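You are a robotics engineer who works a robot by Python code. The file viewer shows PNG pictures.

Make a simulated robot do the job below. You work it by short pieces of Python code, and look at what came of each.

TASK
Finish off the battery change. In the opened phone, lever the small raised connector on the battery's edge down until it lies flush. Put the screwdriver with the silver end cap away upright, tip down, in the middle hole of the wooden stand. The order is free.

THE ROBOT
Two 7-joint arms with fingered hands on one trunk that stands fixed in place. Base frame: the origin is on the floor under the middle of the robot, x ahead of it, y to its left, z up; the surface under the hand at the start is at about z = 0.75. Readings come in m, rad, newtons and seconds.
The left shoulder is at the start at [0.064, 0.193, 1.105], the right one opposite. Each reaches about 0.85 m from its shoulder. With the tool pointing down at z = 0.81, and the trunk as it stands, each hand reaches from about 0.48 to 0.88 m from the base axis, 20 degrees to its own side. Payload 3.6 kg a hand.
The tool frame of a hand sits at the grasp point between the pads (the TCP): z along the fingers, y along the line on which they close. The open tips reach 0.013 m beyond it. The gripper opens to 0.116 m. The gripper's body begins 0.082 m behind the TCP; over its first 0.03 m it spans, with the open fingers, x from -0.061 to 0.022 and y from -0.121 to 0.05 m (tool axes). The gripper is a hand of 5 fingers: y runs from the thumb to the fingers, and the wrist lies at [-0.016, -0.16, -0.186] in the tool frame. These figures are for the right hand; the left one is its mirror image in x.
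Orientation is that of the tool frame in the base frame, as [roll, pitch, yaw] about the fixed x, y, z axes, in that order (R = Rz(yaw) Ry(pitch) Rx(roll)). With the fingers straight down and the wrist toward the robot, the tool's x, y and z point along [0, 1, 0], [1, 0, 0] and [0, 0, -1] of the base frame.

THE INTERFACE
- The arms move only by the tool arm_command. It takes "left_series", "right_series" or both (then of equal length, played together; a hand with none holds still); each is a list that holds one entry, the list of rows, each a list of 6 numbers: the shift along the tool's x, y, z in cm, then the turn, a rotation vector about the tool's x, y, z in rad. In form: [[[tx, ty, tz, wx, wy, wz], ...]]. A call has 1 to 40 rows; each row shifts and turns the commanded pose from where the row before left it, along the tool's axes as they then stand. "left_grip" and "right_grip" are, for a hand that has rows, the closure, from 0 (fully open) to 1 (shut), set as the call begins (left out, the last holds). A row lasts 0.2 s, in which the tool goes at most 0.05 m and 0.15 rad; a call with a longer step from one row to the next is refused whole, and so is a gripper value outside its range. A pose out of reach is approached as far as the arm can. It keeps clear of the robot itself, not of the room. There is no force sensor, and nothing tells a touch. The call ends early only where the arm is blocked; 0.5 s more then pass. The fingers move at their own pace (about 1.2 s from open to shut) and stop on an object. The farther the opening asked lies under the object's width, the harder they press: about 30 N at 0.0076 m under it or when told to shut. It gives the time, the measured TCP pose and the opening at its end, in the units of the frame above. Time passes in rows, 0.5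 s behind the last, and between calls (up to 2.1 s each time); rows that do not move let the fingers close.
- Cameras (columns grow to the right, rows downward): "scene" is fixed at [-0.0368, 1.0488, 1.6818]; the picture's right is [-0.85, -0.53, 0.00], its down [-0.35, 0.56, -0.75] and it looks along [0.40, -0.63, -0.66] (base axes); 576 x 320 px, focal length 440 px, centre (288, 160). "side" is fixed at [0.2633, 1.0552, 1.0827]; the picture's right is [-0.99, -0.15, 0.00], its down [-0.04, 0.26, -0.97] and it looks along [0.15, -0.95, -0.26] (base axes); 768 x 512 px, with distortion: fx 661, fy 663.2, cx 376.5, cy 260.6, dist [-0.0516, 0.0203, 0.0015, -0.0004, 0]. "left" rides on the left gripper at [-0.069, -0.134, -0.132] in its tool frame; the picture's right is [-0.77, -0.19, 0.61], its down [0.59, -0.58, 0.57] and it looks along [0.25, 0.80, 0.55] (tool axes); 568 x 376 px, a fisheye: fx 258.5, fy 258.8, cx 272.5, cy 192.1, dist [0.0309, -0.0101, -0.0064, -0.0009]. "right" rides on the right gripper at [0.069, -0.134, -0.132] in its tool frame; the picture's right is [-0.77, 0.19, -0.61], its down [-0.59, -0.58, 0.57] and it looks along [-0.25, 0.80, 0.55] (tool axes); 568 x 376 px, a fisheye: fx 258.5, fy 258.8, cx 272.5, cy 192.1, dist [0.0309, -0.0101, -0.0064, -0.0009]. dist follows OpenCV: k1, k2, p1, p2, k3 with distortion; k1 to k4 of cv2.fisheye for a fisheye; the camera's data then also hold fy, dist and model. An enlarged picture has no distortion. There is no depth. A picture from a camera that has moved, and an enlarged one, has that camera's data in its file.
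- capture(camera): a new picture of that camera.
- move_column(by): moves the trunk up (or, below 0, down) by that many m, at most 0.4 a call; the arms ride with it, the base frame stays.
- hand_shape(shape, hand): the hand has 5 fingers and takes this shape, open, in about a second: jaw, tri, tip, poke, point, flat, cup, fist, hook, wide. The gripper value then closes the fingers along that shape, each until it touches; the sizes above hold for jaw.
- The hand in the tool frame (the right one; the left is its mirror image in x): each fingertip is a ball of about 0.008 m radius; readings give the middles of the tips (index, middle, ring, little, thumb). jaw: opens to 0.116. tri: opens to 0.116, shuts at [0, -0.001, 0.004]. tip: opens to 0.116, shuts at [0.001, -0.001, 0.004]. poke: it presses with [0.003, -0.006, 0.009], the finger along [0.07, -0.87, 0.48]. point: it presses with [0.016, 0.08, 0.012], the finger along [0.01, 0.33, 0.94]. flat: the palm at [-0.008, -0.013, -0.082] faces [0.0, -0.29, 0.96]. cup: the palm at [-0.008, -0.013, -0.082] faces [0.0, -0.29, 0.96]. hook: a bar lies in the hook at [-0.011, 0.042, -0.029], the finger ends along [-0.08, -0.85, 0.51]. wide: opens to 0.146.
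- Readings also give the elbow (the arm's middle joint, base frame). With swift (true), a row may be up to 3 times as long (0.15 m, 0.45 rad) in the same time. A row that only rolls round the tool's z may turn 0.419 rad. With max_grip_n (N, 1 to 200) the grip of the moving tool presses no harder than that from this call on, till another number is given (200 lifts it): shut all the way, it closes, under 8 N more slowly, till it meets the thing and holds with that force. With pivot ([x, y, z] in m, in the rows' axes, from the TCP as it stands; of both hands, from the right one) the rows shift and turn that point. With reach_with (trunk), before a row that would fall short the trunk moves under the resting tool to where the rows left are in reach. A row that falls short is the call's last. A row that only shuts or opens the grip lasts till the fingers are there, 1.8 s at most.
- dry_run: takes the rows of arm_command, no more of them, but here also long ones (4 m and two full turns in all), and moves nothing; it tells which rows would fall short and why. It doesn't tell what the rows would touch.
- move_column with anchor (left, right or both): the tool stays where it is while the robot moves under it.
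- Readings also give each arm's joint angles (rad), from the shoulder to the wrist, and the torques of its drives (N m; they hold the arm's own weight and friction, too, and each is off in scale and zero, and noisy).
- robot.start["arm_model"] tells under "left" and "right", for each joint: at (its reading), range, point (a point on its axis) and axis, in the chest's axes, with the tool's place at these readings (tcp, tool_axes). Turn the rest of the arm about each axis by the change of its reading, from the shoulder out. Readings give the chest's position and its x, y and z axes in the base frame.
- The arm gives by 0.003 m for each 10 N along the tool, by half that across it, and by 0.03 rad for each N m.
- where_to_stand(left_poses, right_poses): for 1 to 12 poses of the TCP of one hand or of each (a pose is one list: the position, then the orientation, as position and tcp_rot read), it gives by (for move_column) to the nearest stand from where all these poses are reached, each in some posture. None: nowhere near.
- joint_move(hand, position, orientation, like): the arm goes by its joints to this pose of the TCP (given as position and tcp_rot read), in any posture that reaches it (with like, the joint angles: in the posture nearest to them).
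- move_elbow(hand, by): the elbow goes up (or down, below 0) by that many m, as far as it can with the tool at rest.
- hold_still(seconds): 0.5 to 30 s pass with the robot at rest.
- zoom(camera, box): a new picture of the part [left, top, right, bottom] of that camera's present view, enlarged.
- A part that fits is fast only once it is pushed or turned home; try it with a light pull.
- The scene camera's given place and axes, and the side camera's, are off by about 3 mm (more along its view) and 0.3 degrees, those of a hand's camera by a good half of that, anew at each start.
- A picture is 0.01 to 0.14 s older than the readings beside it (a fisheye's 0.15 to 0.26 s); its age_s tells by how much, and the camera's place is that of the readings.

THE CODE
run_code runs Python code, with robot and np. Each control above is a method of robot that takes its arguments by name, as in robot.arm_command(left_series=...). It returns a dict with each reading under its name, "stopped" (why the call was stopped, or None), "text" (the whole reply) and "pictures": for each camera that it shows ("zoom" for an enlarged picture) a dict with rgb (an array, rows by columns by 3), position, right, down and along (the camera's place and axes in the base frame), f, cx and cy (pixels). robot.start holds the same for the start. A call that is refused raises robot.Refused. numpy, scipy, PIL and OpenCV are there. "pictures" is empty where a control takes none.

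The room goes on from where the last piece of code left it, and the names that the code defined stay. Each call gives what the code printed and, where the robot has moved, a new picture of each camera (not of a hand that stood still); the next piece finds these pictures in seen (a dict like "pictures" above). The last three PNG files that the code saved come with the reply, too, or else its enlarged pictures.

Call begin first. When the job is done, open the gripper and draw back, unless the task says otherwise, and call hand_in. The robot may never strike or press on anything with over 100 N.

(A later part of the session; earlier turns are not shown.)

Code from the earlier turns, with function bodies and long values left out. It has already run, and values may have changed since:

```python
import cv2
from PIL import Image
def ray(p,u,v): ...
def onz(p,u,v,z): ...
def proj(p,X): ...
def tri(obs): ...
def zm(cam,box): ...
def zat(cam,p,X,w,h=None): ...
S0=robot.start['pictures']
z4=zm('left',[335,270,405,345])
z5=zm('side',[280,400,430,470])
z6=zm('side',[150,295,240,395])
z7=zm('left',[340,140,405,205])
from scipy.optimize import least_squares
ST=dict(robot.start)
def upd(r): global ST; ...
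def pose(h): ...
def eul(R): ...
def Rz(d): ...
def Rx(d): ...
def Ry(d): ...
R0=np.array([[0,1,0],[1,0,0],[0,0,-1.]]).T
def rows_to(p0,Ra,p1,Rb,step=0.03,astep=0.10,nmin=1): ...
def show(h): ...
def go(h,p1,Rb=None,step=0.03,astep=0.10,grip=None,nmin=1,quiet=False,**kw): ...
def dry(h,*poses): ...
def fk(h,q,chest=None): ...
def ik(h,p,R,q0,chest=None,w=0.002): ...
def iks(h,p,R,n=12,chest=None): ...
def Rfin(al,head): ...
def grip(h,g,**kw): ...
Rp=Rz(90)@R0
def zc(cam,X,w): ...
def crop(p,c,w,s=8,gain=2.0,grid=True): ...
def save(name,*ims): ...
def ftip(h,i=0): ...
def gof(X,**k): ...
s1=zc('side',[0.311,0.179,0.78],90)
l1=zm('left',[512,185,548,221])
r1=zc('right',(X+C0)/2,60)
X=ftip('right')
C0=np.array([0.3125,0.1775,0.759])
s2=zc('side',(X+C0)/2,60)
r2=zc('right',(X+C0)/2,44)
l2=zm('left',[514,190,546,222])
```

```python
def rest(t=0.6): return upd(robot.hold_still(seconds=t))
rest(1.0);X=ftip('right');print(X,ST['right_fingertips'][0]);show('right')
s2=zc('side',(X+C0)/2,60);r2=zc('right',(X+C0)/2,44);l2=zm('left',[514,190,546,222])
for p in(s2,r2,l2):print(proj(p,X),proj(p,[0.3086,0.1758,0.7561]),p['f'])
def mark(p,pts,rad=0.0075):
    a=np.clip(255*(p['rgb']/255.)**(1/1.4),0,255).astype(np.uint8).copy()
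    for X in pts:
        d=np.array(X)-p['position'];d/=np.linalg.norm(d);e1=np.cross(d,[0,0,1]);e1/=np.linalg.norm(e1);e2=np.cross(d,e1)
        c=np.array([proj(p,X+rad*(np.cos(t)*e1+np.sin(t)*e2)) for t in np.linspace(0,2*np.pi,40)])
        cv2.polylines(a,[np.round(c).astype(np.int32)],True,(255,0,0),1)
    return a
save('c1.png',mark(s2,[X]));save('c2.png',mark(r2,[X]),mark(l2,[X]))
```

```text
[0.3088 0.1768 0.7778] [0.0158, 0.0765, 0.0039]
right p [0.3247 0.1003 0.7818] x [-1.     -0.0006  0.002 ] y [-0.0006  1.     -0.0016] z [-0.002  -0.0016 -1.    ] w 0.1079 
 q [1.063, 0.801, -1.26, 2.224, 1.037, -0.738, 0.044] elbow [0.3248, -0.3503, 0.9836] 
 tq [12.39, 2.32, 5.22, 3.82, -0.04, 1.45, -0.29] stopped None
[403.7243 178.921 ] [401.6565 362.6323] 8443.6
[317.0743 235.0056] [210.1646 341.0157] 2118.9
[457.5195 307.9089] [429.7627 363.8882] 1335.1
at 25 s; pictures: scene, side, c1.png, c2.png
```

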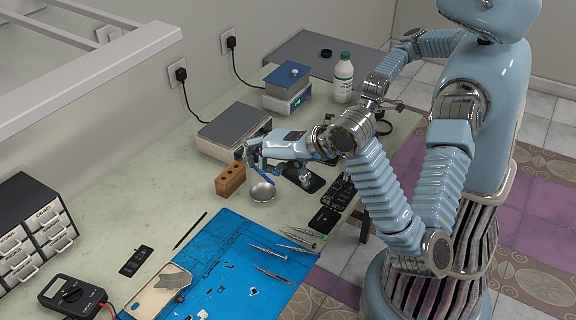

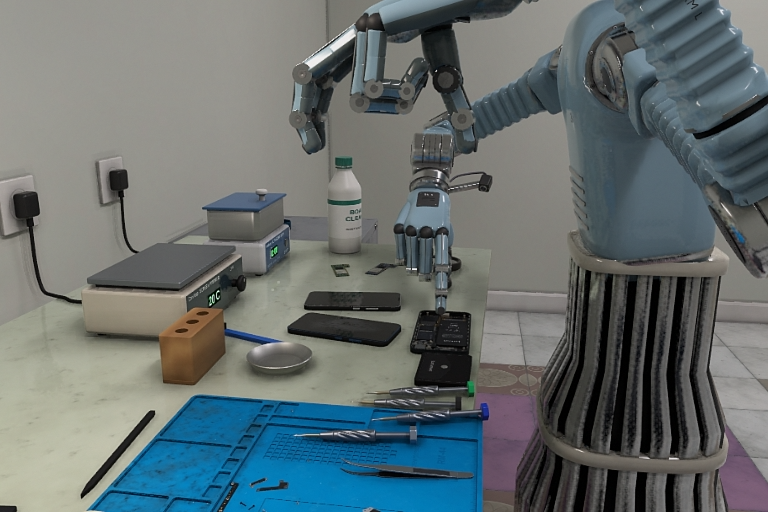

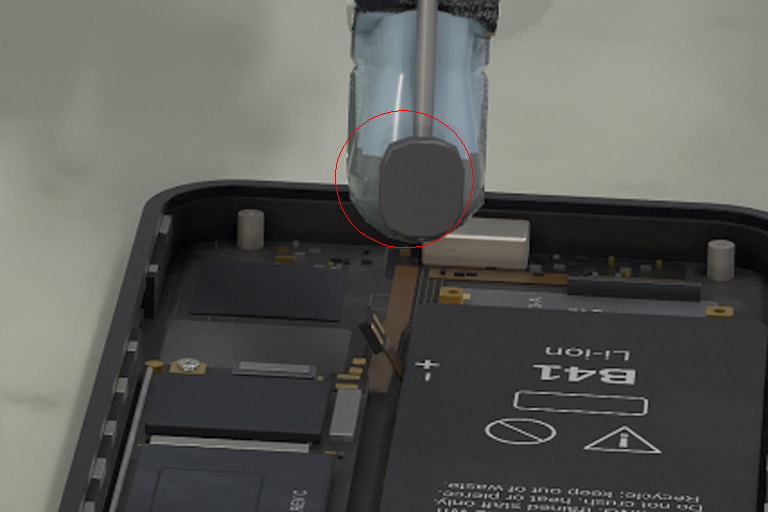

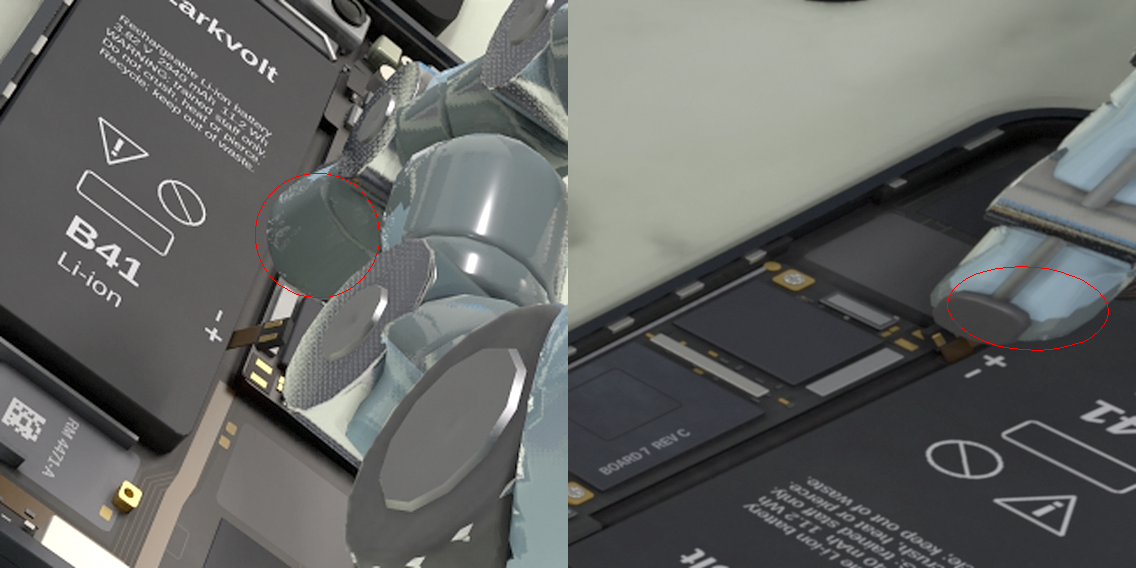

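```python
def shifted(p,X,uv):
    q=dict(p);d=np.array(uv)-proj(p,X);q['cx']=p['cx']+d[0];q['cy']=p['cy']+d[1];return q
s2c=shifted(s2,X,(416,174));r2c=shifted(r2,X,(327,236));l2c=shifted(l2,X,(440,299))
for n,a,b,c in [('plus',(427,365),(213,333.5),(426,362)),('hinge',(401,371),(234,338.5),None),('goldtip',(374,317),(274,328),None),('pad',(346,381),(259,374),None)]:
    print(n,tri([(s2c,*a),(r2c,*b)]), tri([(s2c,*a),(r2c,*b),(l2c,*c)]) if c else '')
save('c1.png',crop(s2,(380,345),100,6,1.8),crop(r2,(255,345),100,6,1.6))
```

```text
plus (array([0.3073, 0.1768, 0.7557]), [0.0001, 0.0001]) (array([0.3071, 0.1762, 0.7558]), [0.0004, 0.0004, 0.0004])
hinge (array([0.3101, 0.1787, 0.7556]), [0.0002, 0.0002]) 
goldtip (array([0.3129, 0.178 , 0.7613]), [0.0001, 0.0001]) 
pad (array([0.3158, 0.1783, 0.7538]), [0.0001, 0.0001])
at 25 s; pictures: c1.png
```

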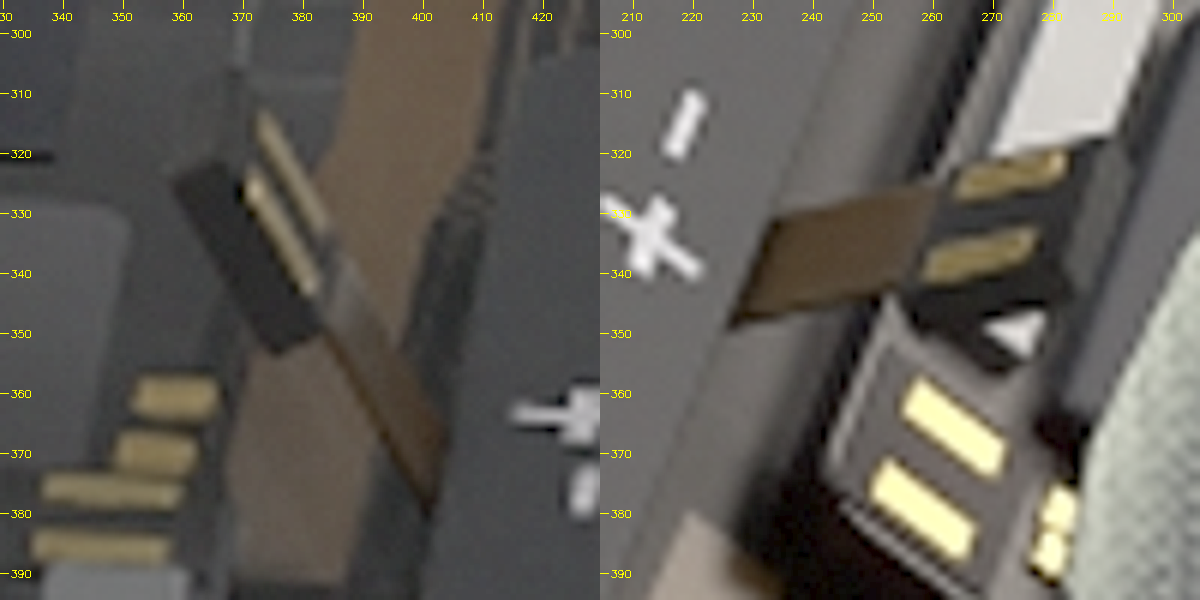

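```python
def dmove(h,d,n=1,**kw):
    p,R=pose(h);t=R.T@np.array(d,float)*100/n
    return upd(robot.arm_command(**{h+'_series':[[[*map(float,t),0,0,0]]*n]},**kw))
def fto(X,n=3):
    r=dmove('right',np.array(X)-ftip('right'),n);rest(0.5)
    print(ftip('right'),ST['right_fingertips'][0],ST['right_joint torques'],r['stopped'])
def look(name):
    s=zm('side',[408,298,468,338]);r=zc('right',[0.3125,0.178,0.761],44)
    save(name,crop(s,proj(s,[0.3105,0.178,0.761]),200,3,1.7,False),crop(r,proj(r,[0.3125,0.178,0.761]),200,3,1.5,False));return s,r
fto([0.3085,0.178,0.7700],4);look('c1.png')
fto([0.3120,0.178,0.7680],4);look('c2.png')
```

```text
[0.3084 0.178  0.7684] [0.0158, 0.0765, 0.0039] [12.21, 2.71, 4.78, 4.13, -0.05, 1.38, -0.22] None
[0.3117 0.1793 0.7691] [0.0158, 0.0765, 0.0039] [12.57, 2.14, 5.09, 3.87, -0.01, 1.35, -0.21] None
at 28 s; pictures: scene, right, side, c1.png, c2.png
```

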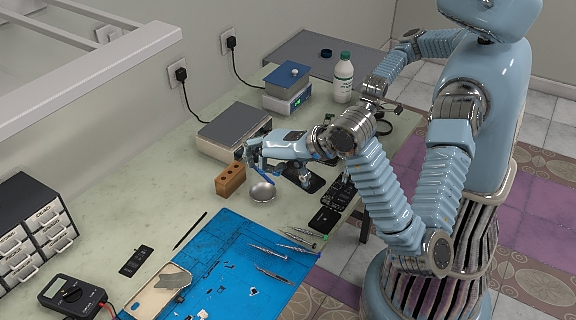

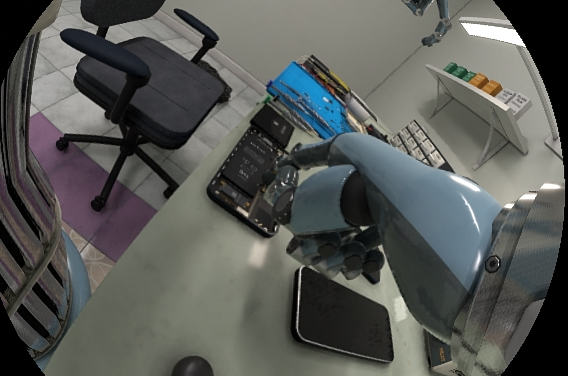

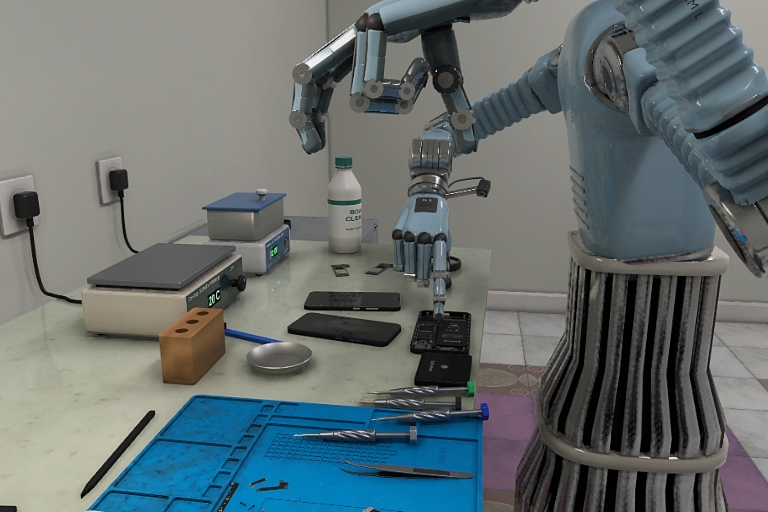

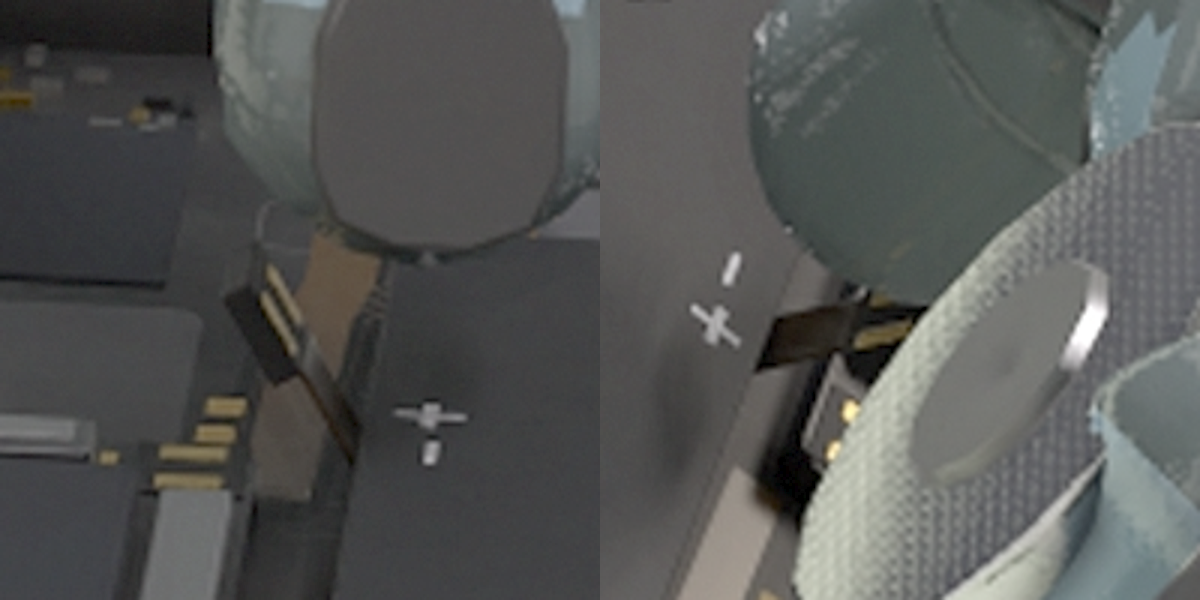

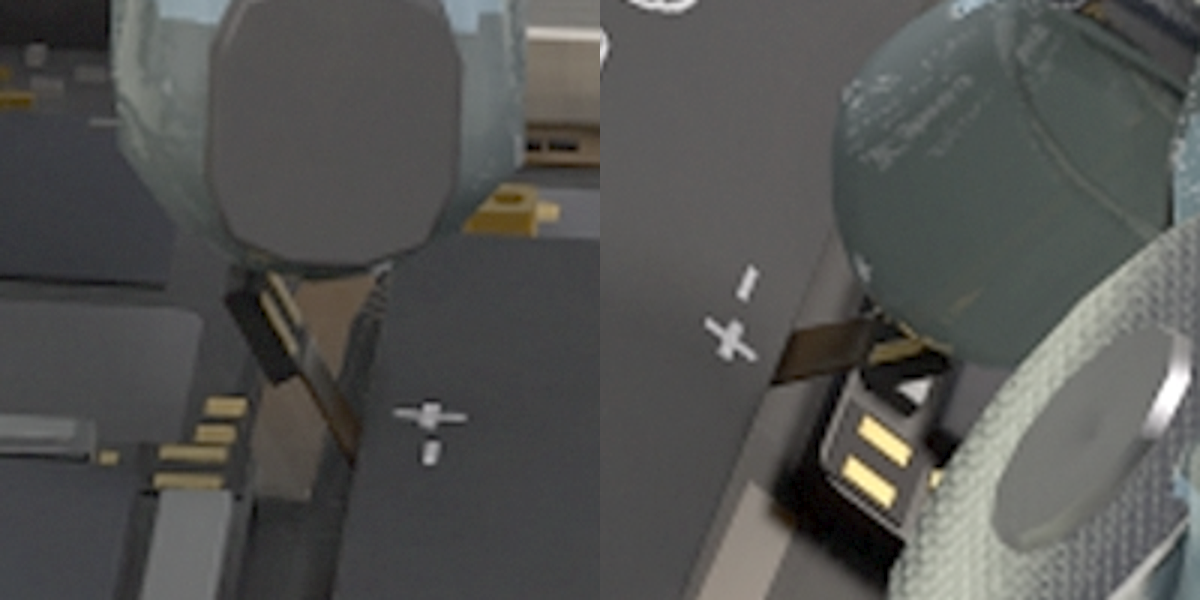

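```python
fto([0.3130,0.178,0.7665],4);look('c1.png')
fto([0.3150,0.178,0.7650],4);look('c2.png')
```

```text
[0.3134 0.1778 0.7664] [0.0158, 0.0765, 0.0039] [12.46, 2.27, 4.77, 3.76, 0.0, 1.35, -0.21] None
[0.3147 0.1778 0.7657] [0.0158, 0.0765, 0.0039] [12.52, 1.95, 5.02, 3.76, -0.05, 1.41, -0.25] None
at 32 s; pictures: scene, right, side, c1.png, c2.png
```

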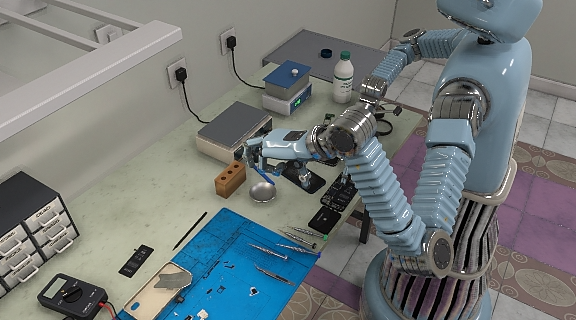

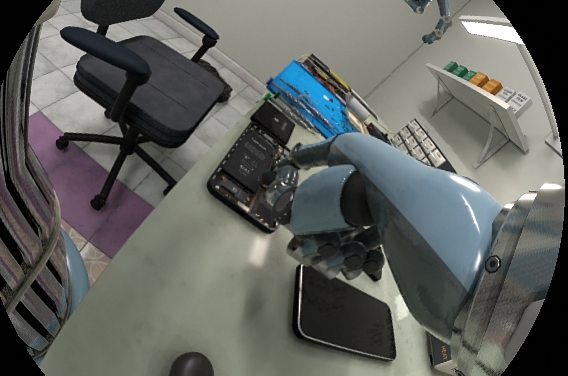

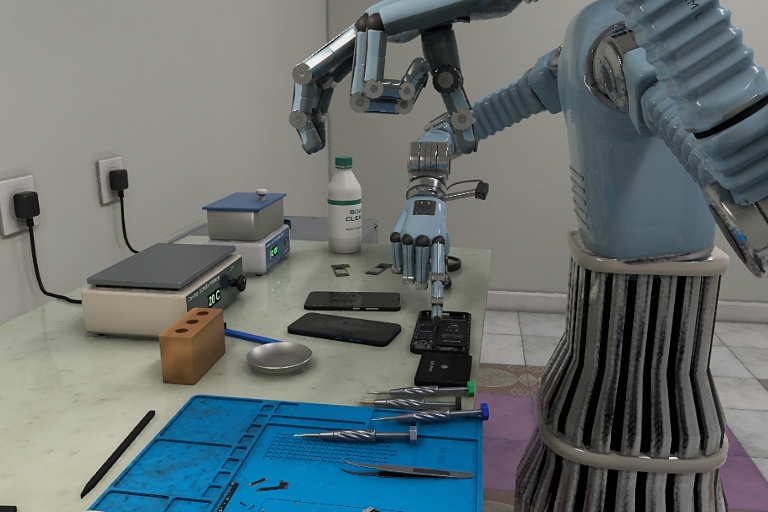

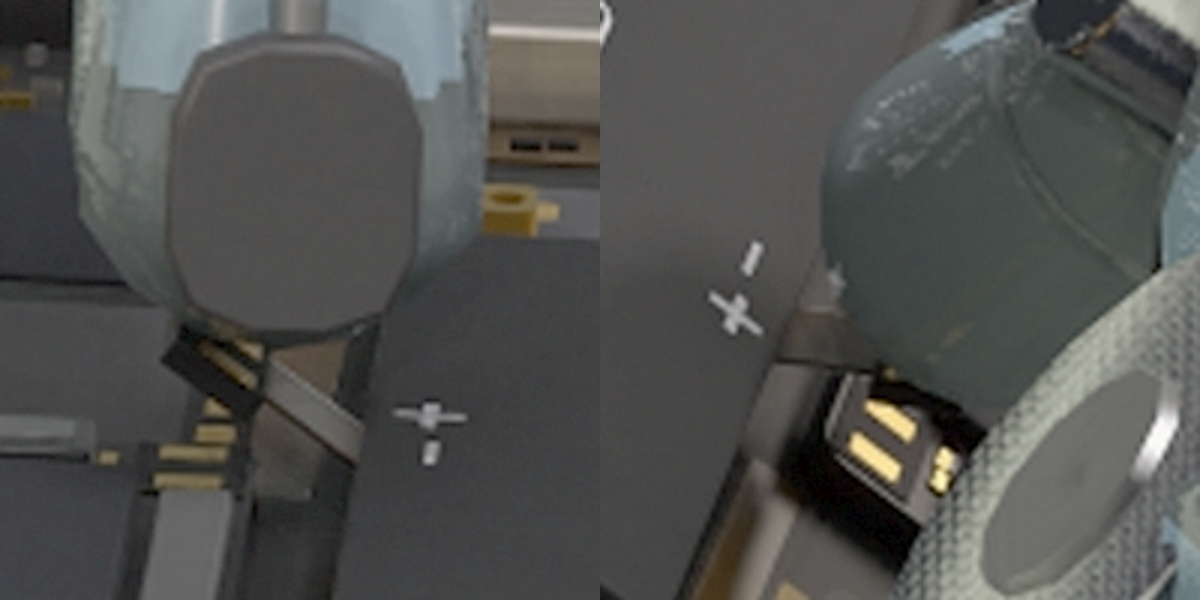

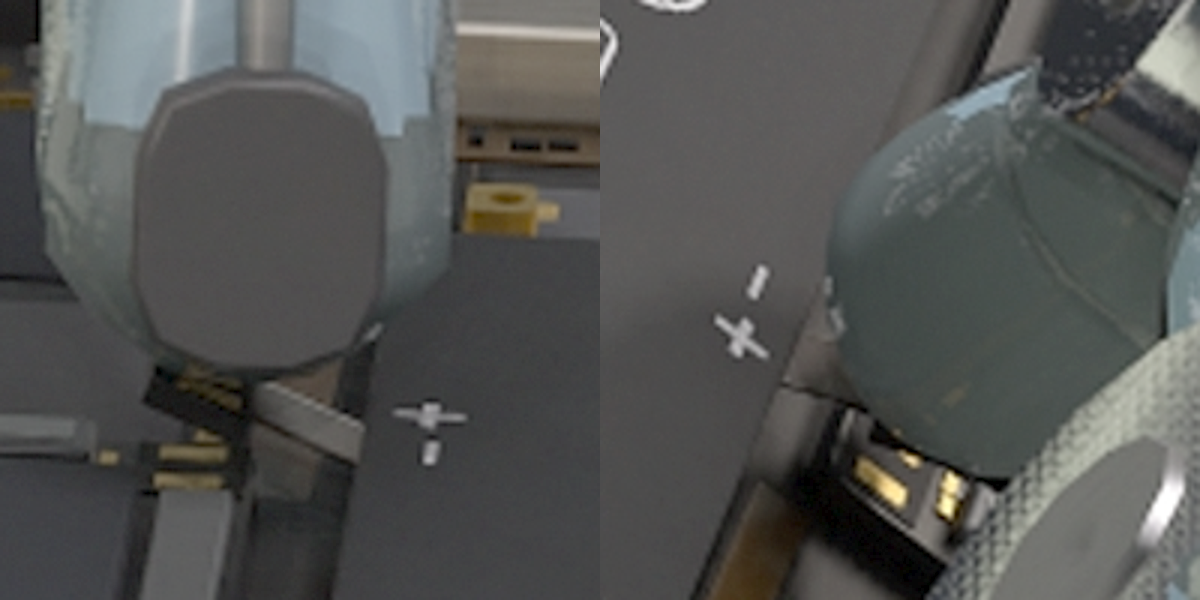

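```python
fto([0.3158,0.178,0.7632],4);look('c1.png')
fto([0.3158,0.178,0.7618],4);look('c2.png')
```

```text
[0.3158 0.1762 0.7638] [0.0158, 0.0765, 0.0039] [12.92, 1.5, 5.12, 4.2, -0.07, 1.34, -0.26] None
[0.3159 0.18   0.7618] [0.0157, 0.0765, 0.0042] [13.26, 2.48, 4.46, 3.24, -0.04, 1.25, -0.24] None
at 35 s; pictures: scene, right, side, c1.png, c2.png
```

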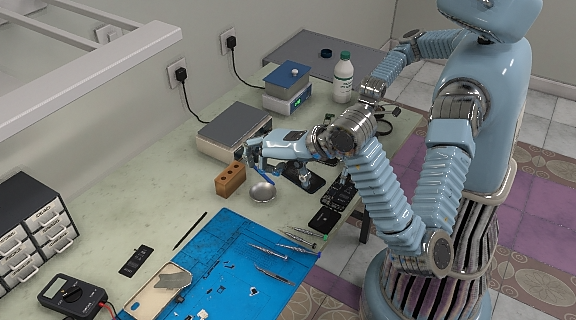

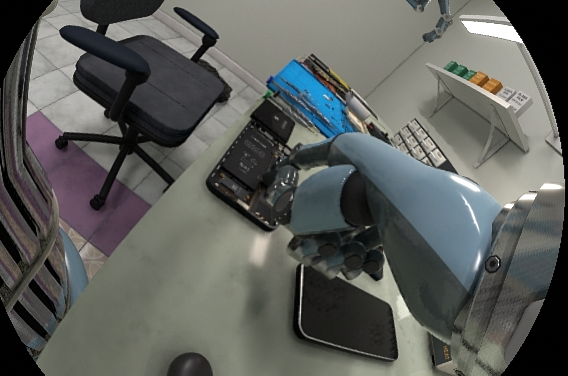

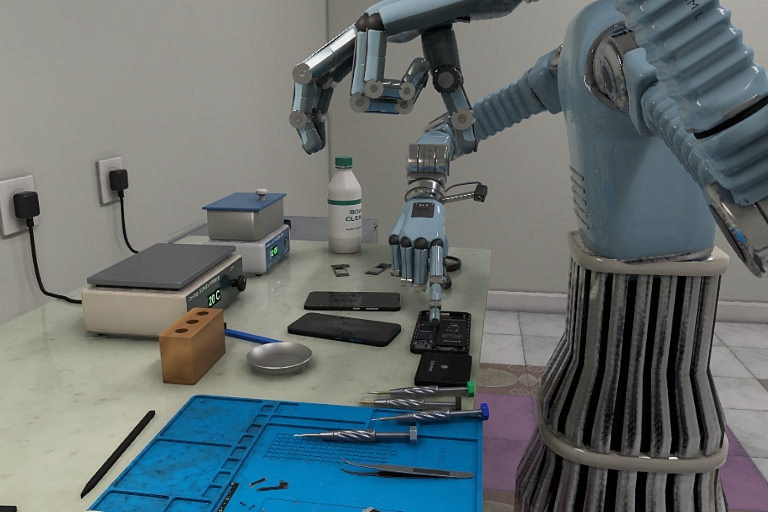

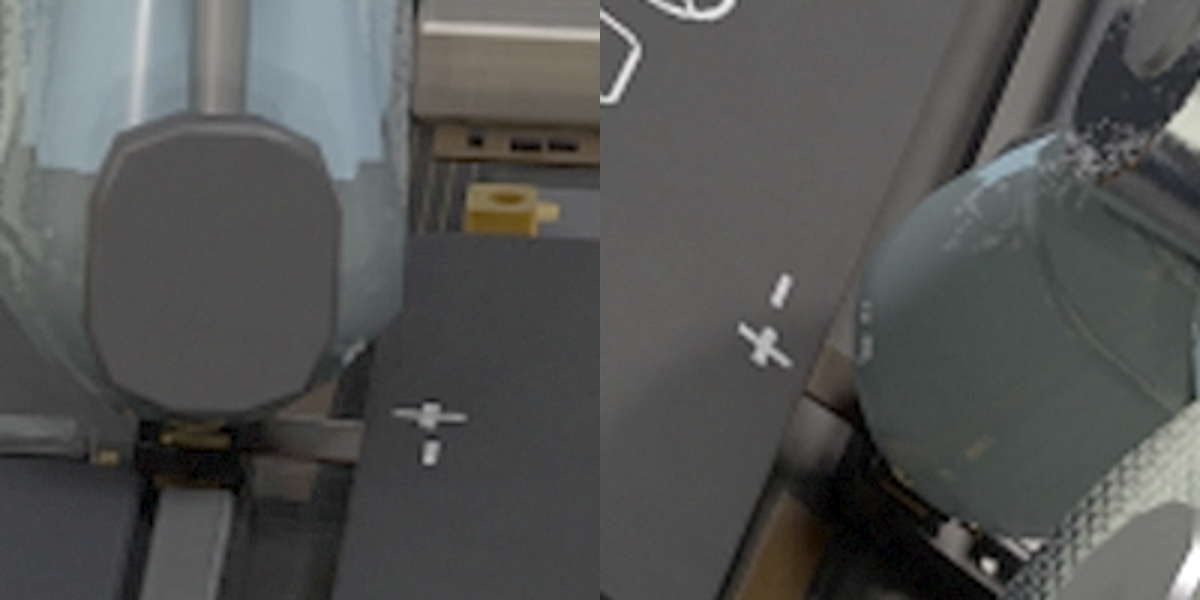

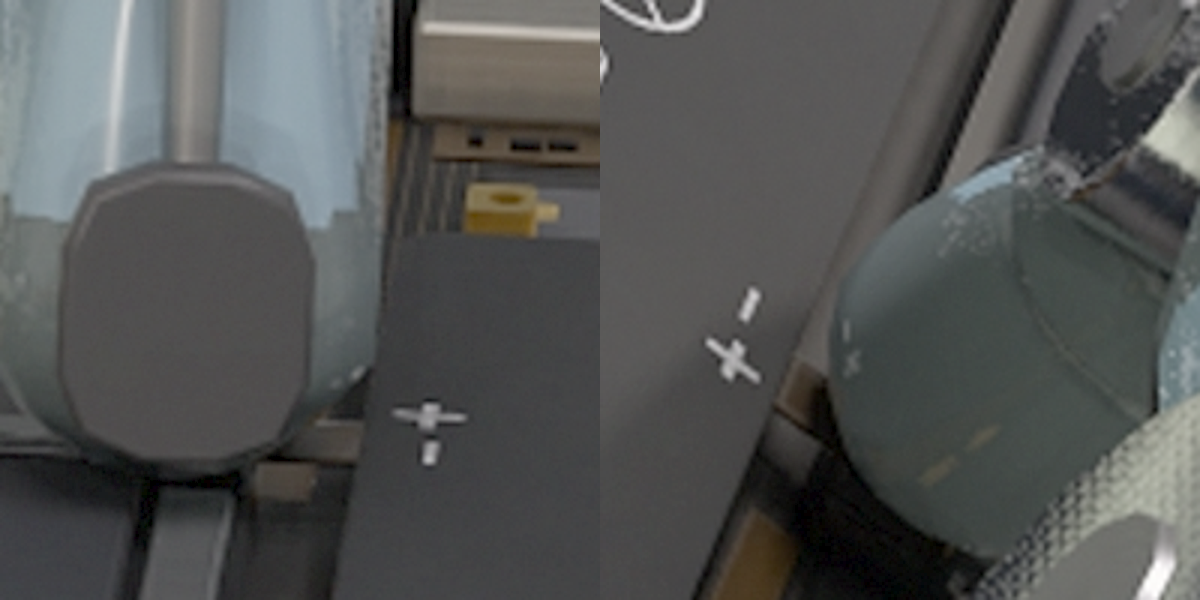

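```python
dmove('right',[0,-0.0008,-0.0012],3);rest(0.6);print(ftip('right'),ST['right_fingertips'][0],ST['right_joint torques']);look('c1.png')
dmove('right',[0,0,0.010],4);dmove('right',[0,0,0.025],2);rest(2.0);print(ftip('right'),ST['right_fingertips'][0])
sE,rE=look('c2.png')
save('c3.png',crop(sE,proj(sE,[0.3115,0.178,0.756]),100,6,1.8),crop(rE,proj(rE,[0.3135,0.178,0.756]),100,6,1.6))
```

```text
[0.3153 0.1789 0.7602] [0.0164, 0.0777, 0.0043] [11.8, 1.85, 4.12, 3.85, -0.01, 0.99, -0.25]
[0.317  0.1795 0.7936] [0.0154, 0.077, 0.0048]
at 41 s; pictures: scene, right, side, c1.png, c2.png, c3.png
```

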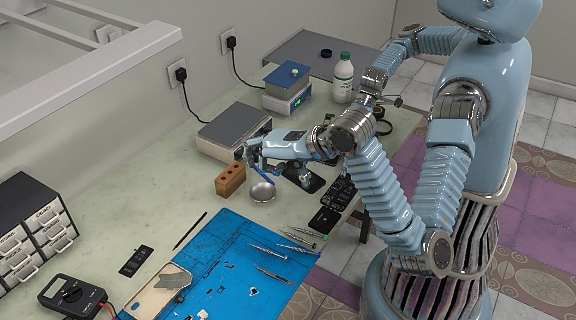

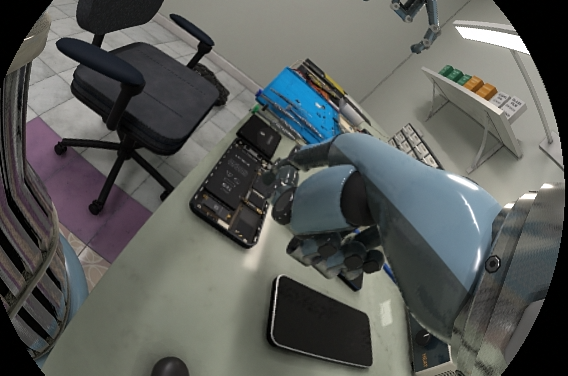

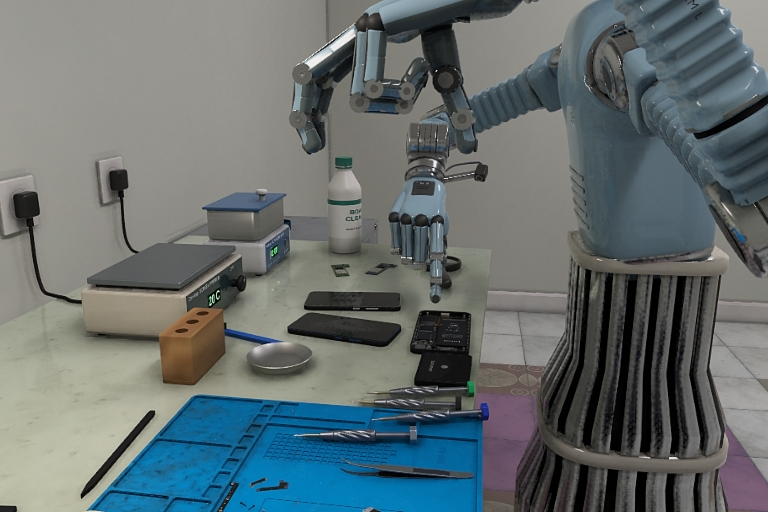

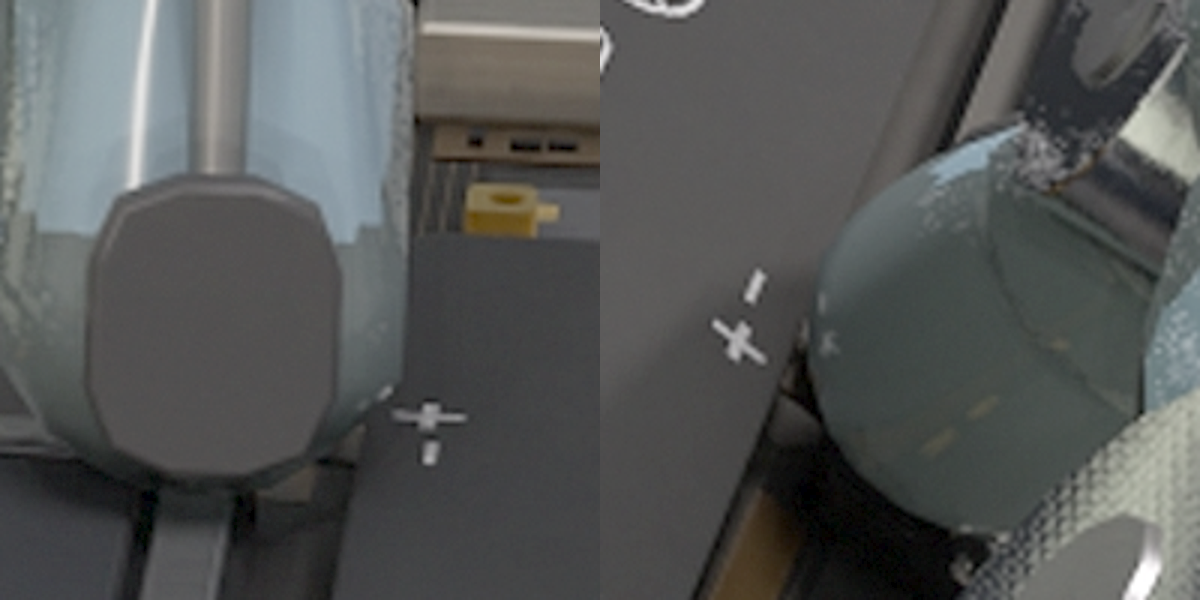

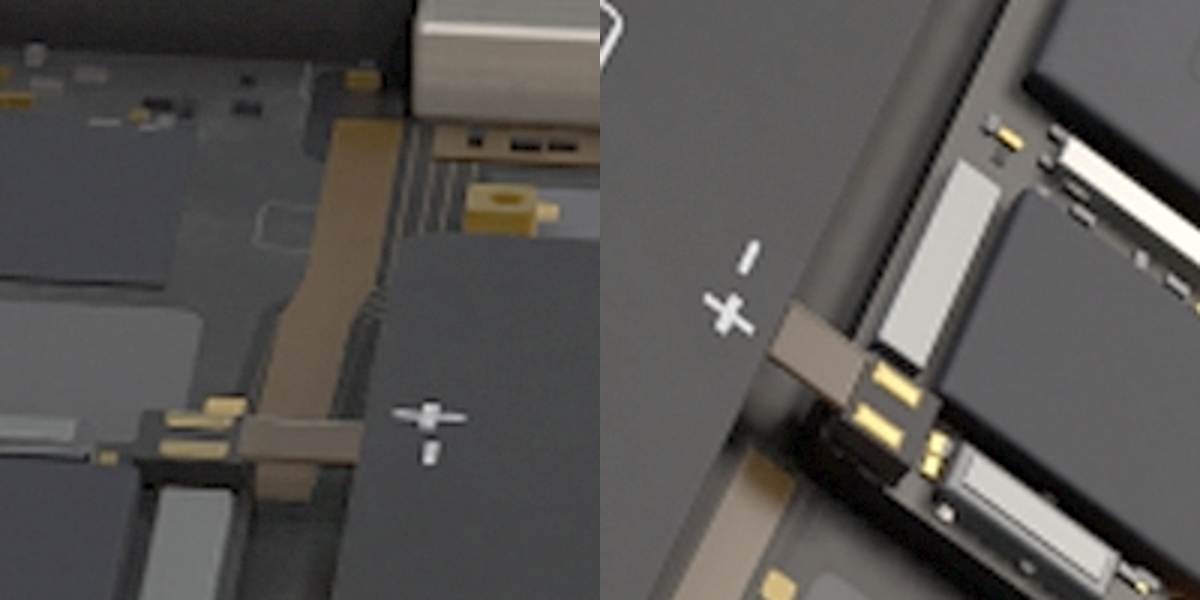

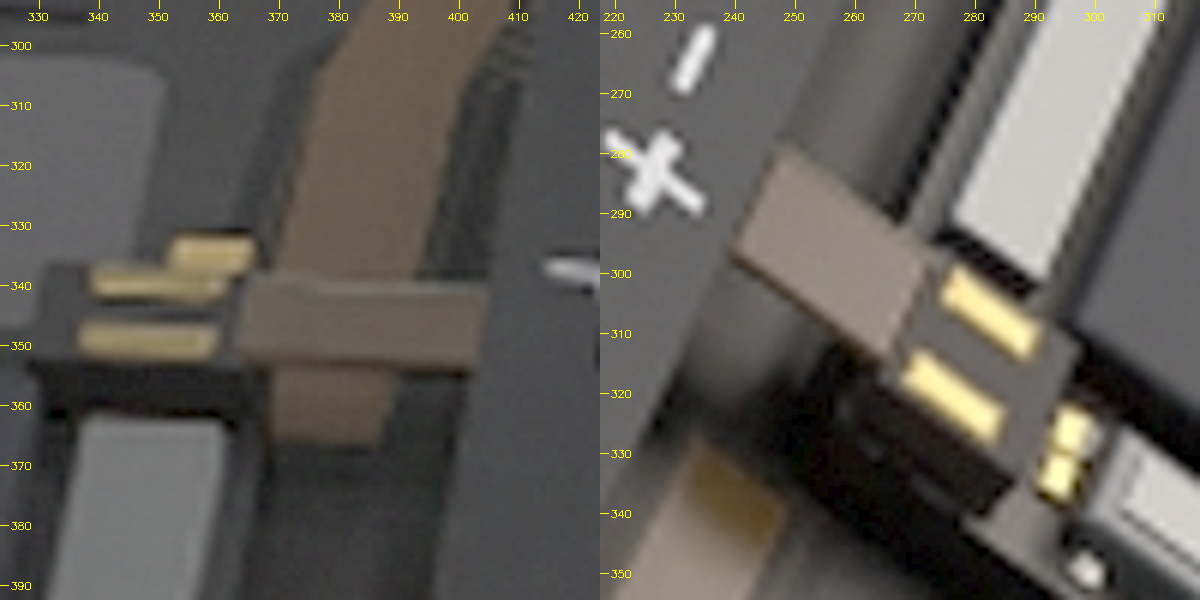

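```python
go('right',[0.36,0.08,0.93],Rp)
print('blue tip',tri([(z4,340,228),(z5,465,178)]),'cone',tri([(z4,415,310),(z5,597,168)]))
print('tweezer tips',tri([(z4,72,315),(z5,309,372)]),tri([(z4,56,308),(z5,308,424)]),tri([(z4,56,308),(z5,309,372)]),tri([(z4,72,315),(z5,308,424)]))
print('small screw',tri([(z4,50,203),(z5,146,386)]))
r=upd(robot.hand_shape(shape='tip',hand='left'))
AL=35
Rg=Rz(-84.8)@R0@Ry(AL)
G=np.array([0.339,0.4955,0.761])
dry('left',(G+[0,0,0.12],Rg),(G,Rg))
for hd in(-60,-45,-30):
    dry('left',(G+[0,0,0.12],Rg),(G,Rg),(G+[0,0,0.15],Rg),([0.52,0.42,0.95],Rfin(AL,hd)),([0.595,0.355,0.92],Rfin(AL,hd)),([0.595,0.355,0.845],Rfin(AL,hd)))
```

```text
right p [0.3581 0.0799 0.9305] x [-1.     -0.0004  0.004 ] y [-0.0004  1.      0.0026] z [-0.004   0.0026 -1.    ] w 0.0 
 q [1.347, 0.97, -1.037, 2.279, 1.532, -0.843, -0.002] elbow [0.345, -0.3693, 1.0867] 
 tq [13.15, 2.27, 4.97, 0.36, 0.02, 1.32, -0.29] stopped None
blue tip (array([0.3611, 0.4668, 0.76  ]), [0.0019, 0.0019]) cone (array([0.3361, 0.4611, 0.7612]), [0.0022, 0.0022])
tweezer tips (array([0.3742, 0.5454, 0.763 ]), [0.0002, 0.0002]) (array([0.3765, 0.5507, 0.7575]), [0.0036, 0.0036]) (array([0.3751, 0.5481, 0.7653]), [0.0018, 0.0018]) (array([0.3756, 0.5479, 0.755 ]), [0.0019, 0.0019])
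small screw (array([0.4065, 0.5405, 0.7552]), [0.002, 0.002])
every row is in reach
left fingertips at the last pose, as now bent (base frame): [[0.348, 0.429, 0.759], [0.322, 0.513, 0.801], [0.329, 0.521, 0.82], [0.332, 0.523, 0.833], [0.335, 0.562, 0.76]]
every row is in reach
left fingertips at the last pose, as now bent (base frame): [[0.654, 0.384, 0.844], [0.559, 0.377, 0.862], [0.543, 0.39, 0.855], [0.535, 0.401, 0.851], [0.539, 0.318, 0.844]]
every row is in reach
left fingertips at the last pose, as now bent (base frame): [[0.645, 0.398, 0.844], [0.554, 0.367, 0.862], [0.536, 0.375, 0.855], [0.525, 0.383, 0.851], [0.55, 0.304, 0.844]]
every row is in reach
left fingertips at the last pose, as now bent (base frame): [[0.632, 0.409, 0.844], [0.552, 0.356, 0.862], [0.532, 0.359, 0.855], [0.52, 0.364, 0.851], [0.564, 0.294, 0.844]]
at 43 s; pictures: scene, right, side
```

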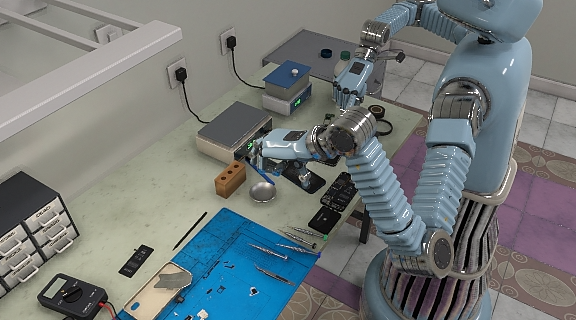

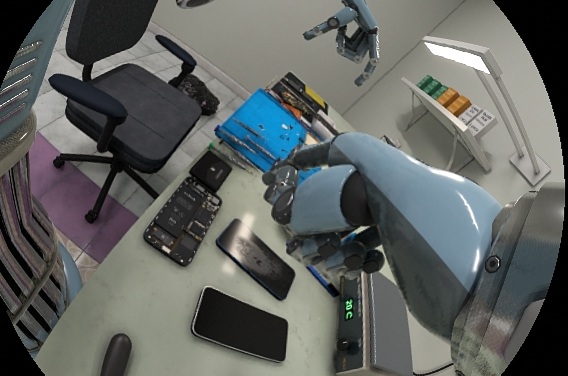

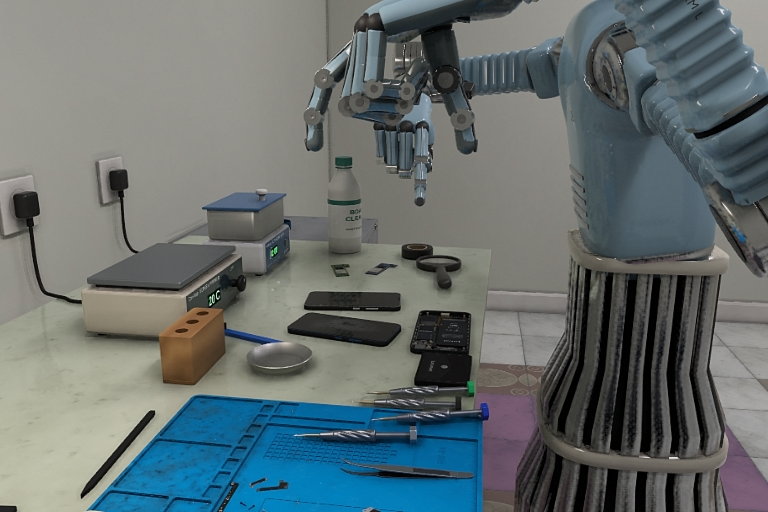

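```python
sc=robot.capture(camera='scene')['pictures']['scene'];lf=robot.capture(camera='left')['pictures']['left'];rt=robot.capture(camera='right')['pictures']['right'];sd=robot.capture(camera='side')['pictures']['side']
print('lamp end',tri([(sc,170,27),(S0['left'],110,10)]),tri([(sc,170,27),(rt,488,55)]),tri([(S0['left'],110,10),(rt,488,55)]))
print('warmer corner',tri([(S0['side'],185,292),(S0['left'],386,133)]))
Image.fromarray(np.hstack([cv2.resize(rt['rgb'],None,fx=2,fy=2)])).save('c1.png')
```

```text
lamp end (array([0.5852, 0.492 , 1.3082]), [0.0032, 0.0032]) (array([0.5703, 0.5049, 1.3138]), [0.0057, 0.0057]) (array([0.56  , 0.4879, 1.2983]), [0.0017, 0.0017])
warmer corner (array([0.6357, 0.2773, 0.8179]), [0.0025, 0.0025])
at 43 s; pictures: c1.png
```

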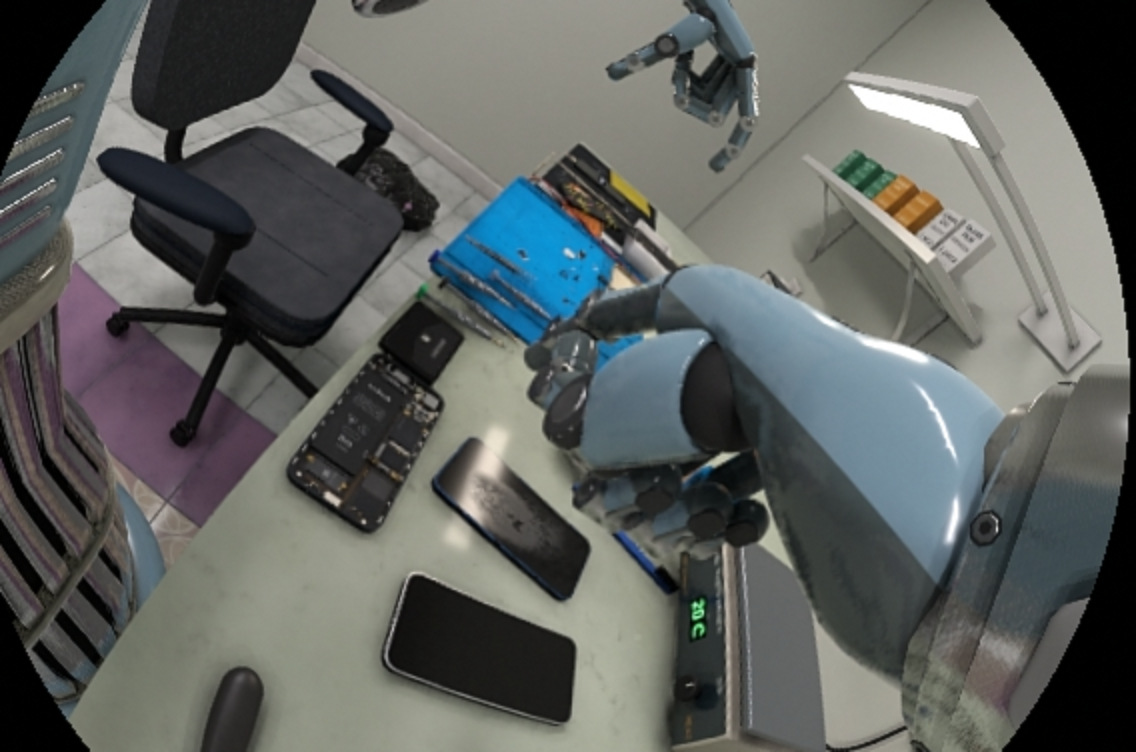

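```python
CAML=np.array([-0.069,-0.134,-0.132])
Rv=Rz(-15)@Ry(10)@R0
Pv=np.array([0.562,0.362,1.08])-Rv@CAML
q,e=ik('left',Pv,Rv,np.array(ST['left_joint angles']));print(Pv,q,e,fk('left',q)[2][3],fk('left',q)[2][5])
r=dry('left',(Pv,Rv))
```

```text
[0.6852 0.4004 0.9267] [ 1.0336  0.8088  0.1873  1.0526  0.8002 -1.5133 -0.4242] 0.00010138847375312181 [0.3188 0.3735 1.0115] [0.5682 0.4485 1.138 ]
every row is in reach
left fingertips at the last pose, as now bent (base frame): [[0.747, 0.383, 0.912], [0.676, 0.411, 0.971], [0.675, 0.429, 0.983], [0.678, 0.44, 0.992], [0.621, 0.417, 0.936]]
at 43 s; pictures: scene, side
```

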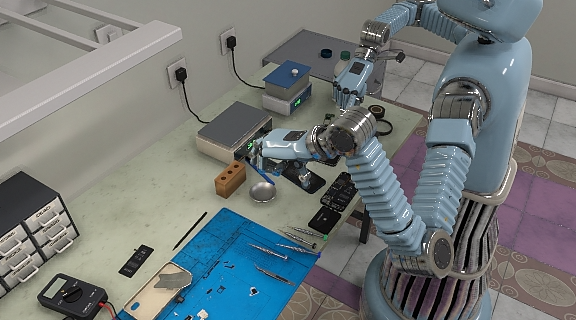

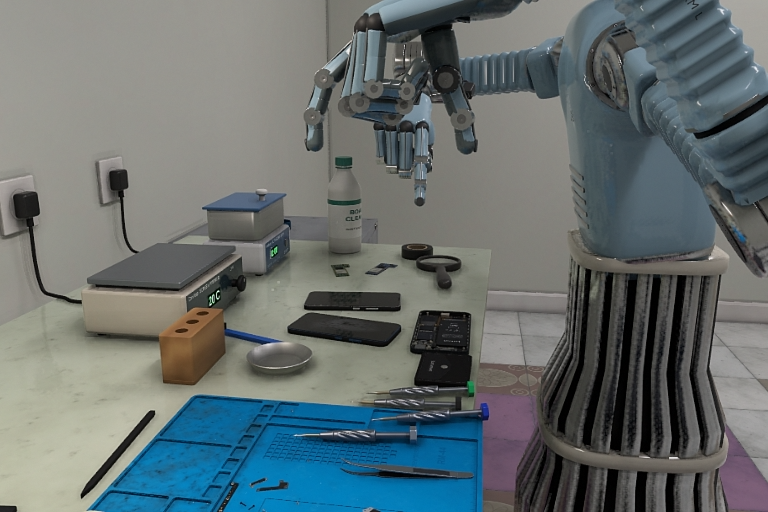

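```python
go('left',Pv,Rv,step=0.03);rest(0.8)
H0=np.array([0.595,0.355,0.8105])
h1=zc('left',H0,60);print(h1['f'],proj(h1,H0))
save('c1.png',crop(h1,proj(h1,H0),200,4,2.2))
```

```text
left p [0.6851 0.3999 0.9275] x [0.2578 0.9662 0.003 ] y [ 0.9513 -0.2533 -0.1757] z [-0.169   0.0482 -0.9844] w 0.1158 
 q [1.044, 1.042, -0.25, 1.056, 1.192, -1.302, -0.281] elbow [0.299, 0.412, 1.049] 
 tq [15.7, 9.97, 6.0, 4.56, 0.47, 1.14, -0.02] stopped None
1373.6 [248.1316 250.355 ]
at 47 s; pictures: scene, left, side, c1.png
```

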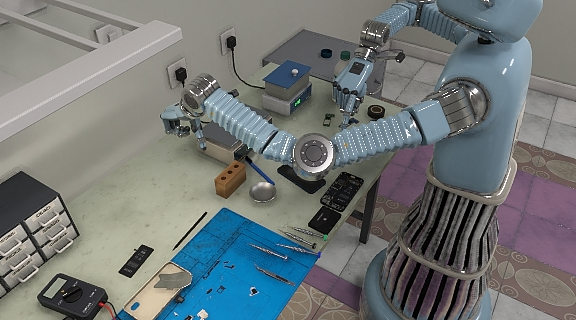

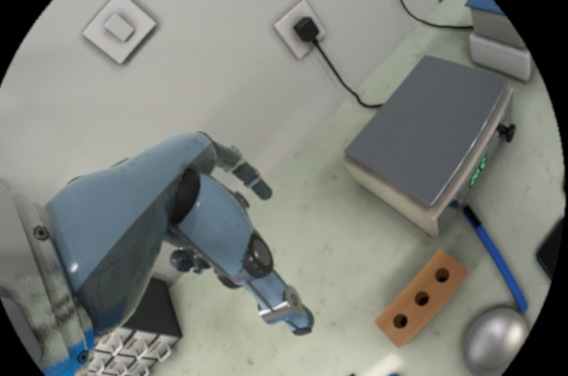

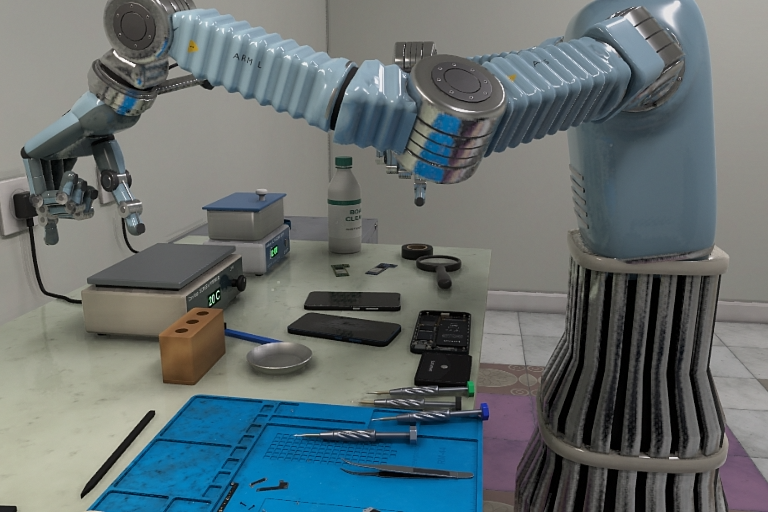

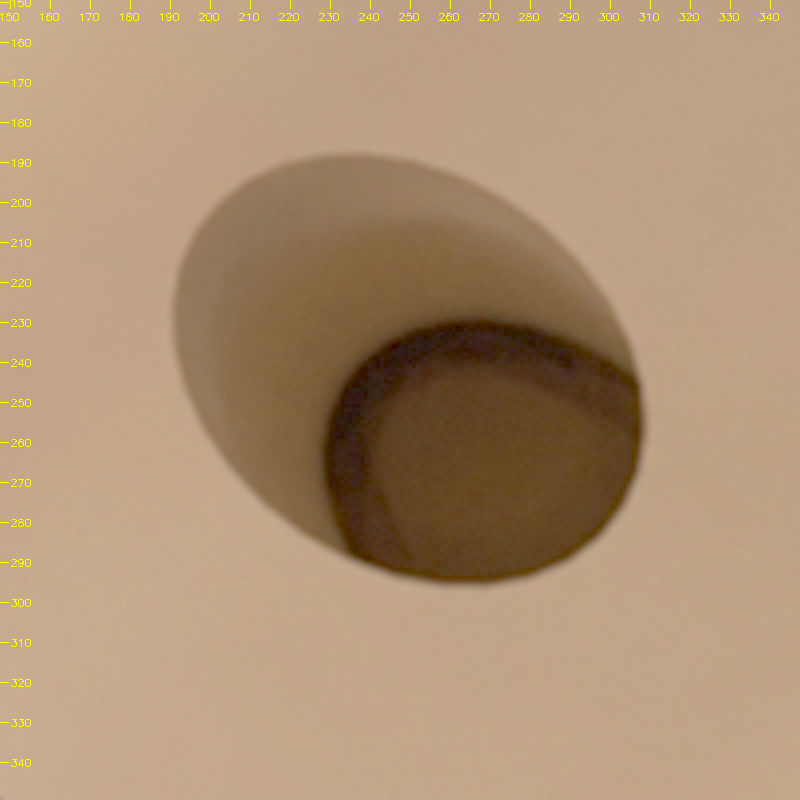

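```python
def c2p(pts,c=(248,250),w=200,s=4):
    l,t=int(c[0]-w/2),int(c[1]-w/2);return [(l+x/s-0.5,t+y/s-0.5) for x,y in pts]
cc=proj(h1,H0)
rim=c2p([(355,153),(172,315),(250,490),(470,586),(644,425),(550,230),(225,200),(590,540)],cc)
P=np.array([onz(h1,u,v,0.809) for u,v in rim])
s=least_squares(lambda x:np.linalg.norm(P[:,:2]-x[:2],axis=1)-x[2],[0.595,0.355,0.007]);print(s.x,s.fun)
bot=c2p([(480,320),(324,455),(350,550),(636,385),(370,360),(560,335)],cc)
def f(z):
    Q=np.array([onz(h1,u,v,z[0]) for u,v in bot]);return np.linalg.norm(Q[:,:2]-s.x[:2],axis=1)-s.x[2]
s2_=least_squares(f,[0.76]);print(s2_.x,s2_.fun)
print(tri([(h1,*proj(h1,[*s.x[:2],0.809])),(z6,371.5,136)]),tri([(h1,*proj(h1,[*s.x[:2],0.809])),(z7,218,235)]))
go('left',[0.45,0.50,0.95],Rz(-40)@R0@Ry(15),quiet=True)
grip('left',0.85)
go('left',G+[0,0,0.07],Rg);rest(0.8);print(ST['left_fingertips'])
```

```text
[0.5959 0.3539 0.0074] [-0.      0.      0.      0.     -0.      0.0001 -0.0001 -0.0001]
[0.7564] [ 0.      0.0001  0.     -0.0002 -0.0001  0.0001]
(array([0.5952, 0.3535, 0.8087]), [0.0008, 0.0008]) (array([0.5955, 0.3544, 0.8128]), [0.0004, 0.0004])
left p [0.3382 0.4941 0.8293] x [0.813  0.0725 0.5778] y [ 0.0874 -0.9962  0.0021] z [ 0.5757  0.0488 -0.8162] w 0.0164 
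 q [-0.169, 0.934, 0.796, 1.407, 1.923, -1.765, -2.175] elbow [0.0172, 0.4541, 0.9414] 
 tq [1.88, 14.3, 5.87, 4.27, 1.36, 0.2, 0.1] stopped None
[[-0.0002, 0.0176, 0.0048], [0.0087, -0.0212, -0.0412], [0.0245, -0.0275, -0.051], [0.037, -0.0296, -0.0593], [0.0002, -0.0173, 0.0029]]
at 55 s; pictures: scene, left, side
```

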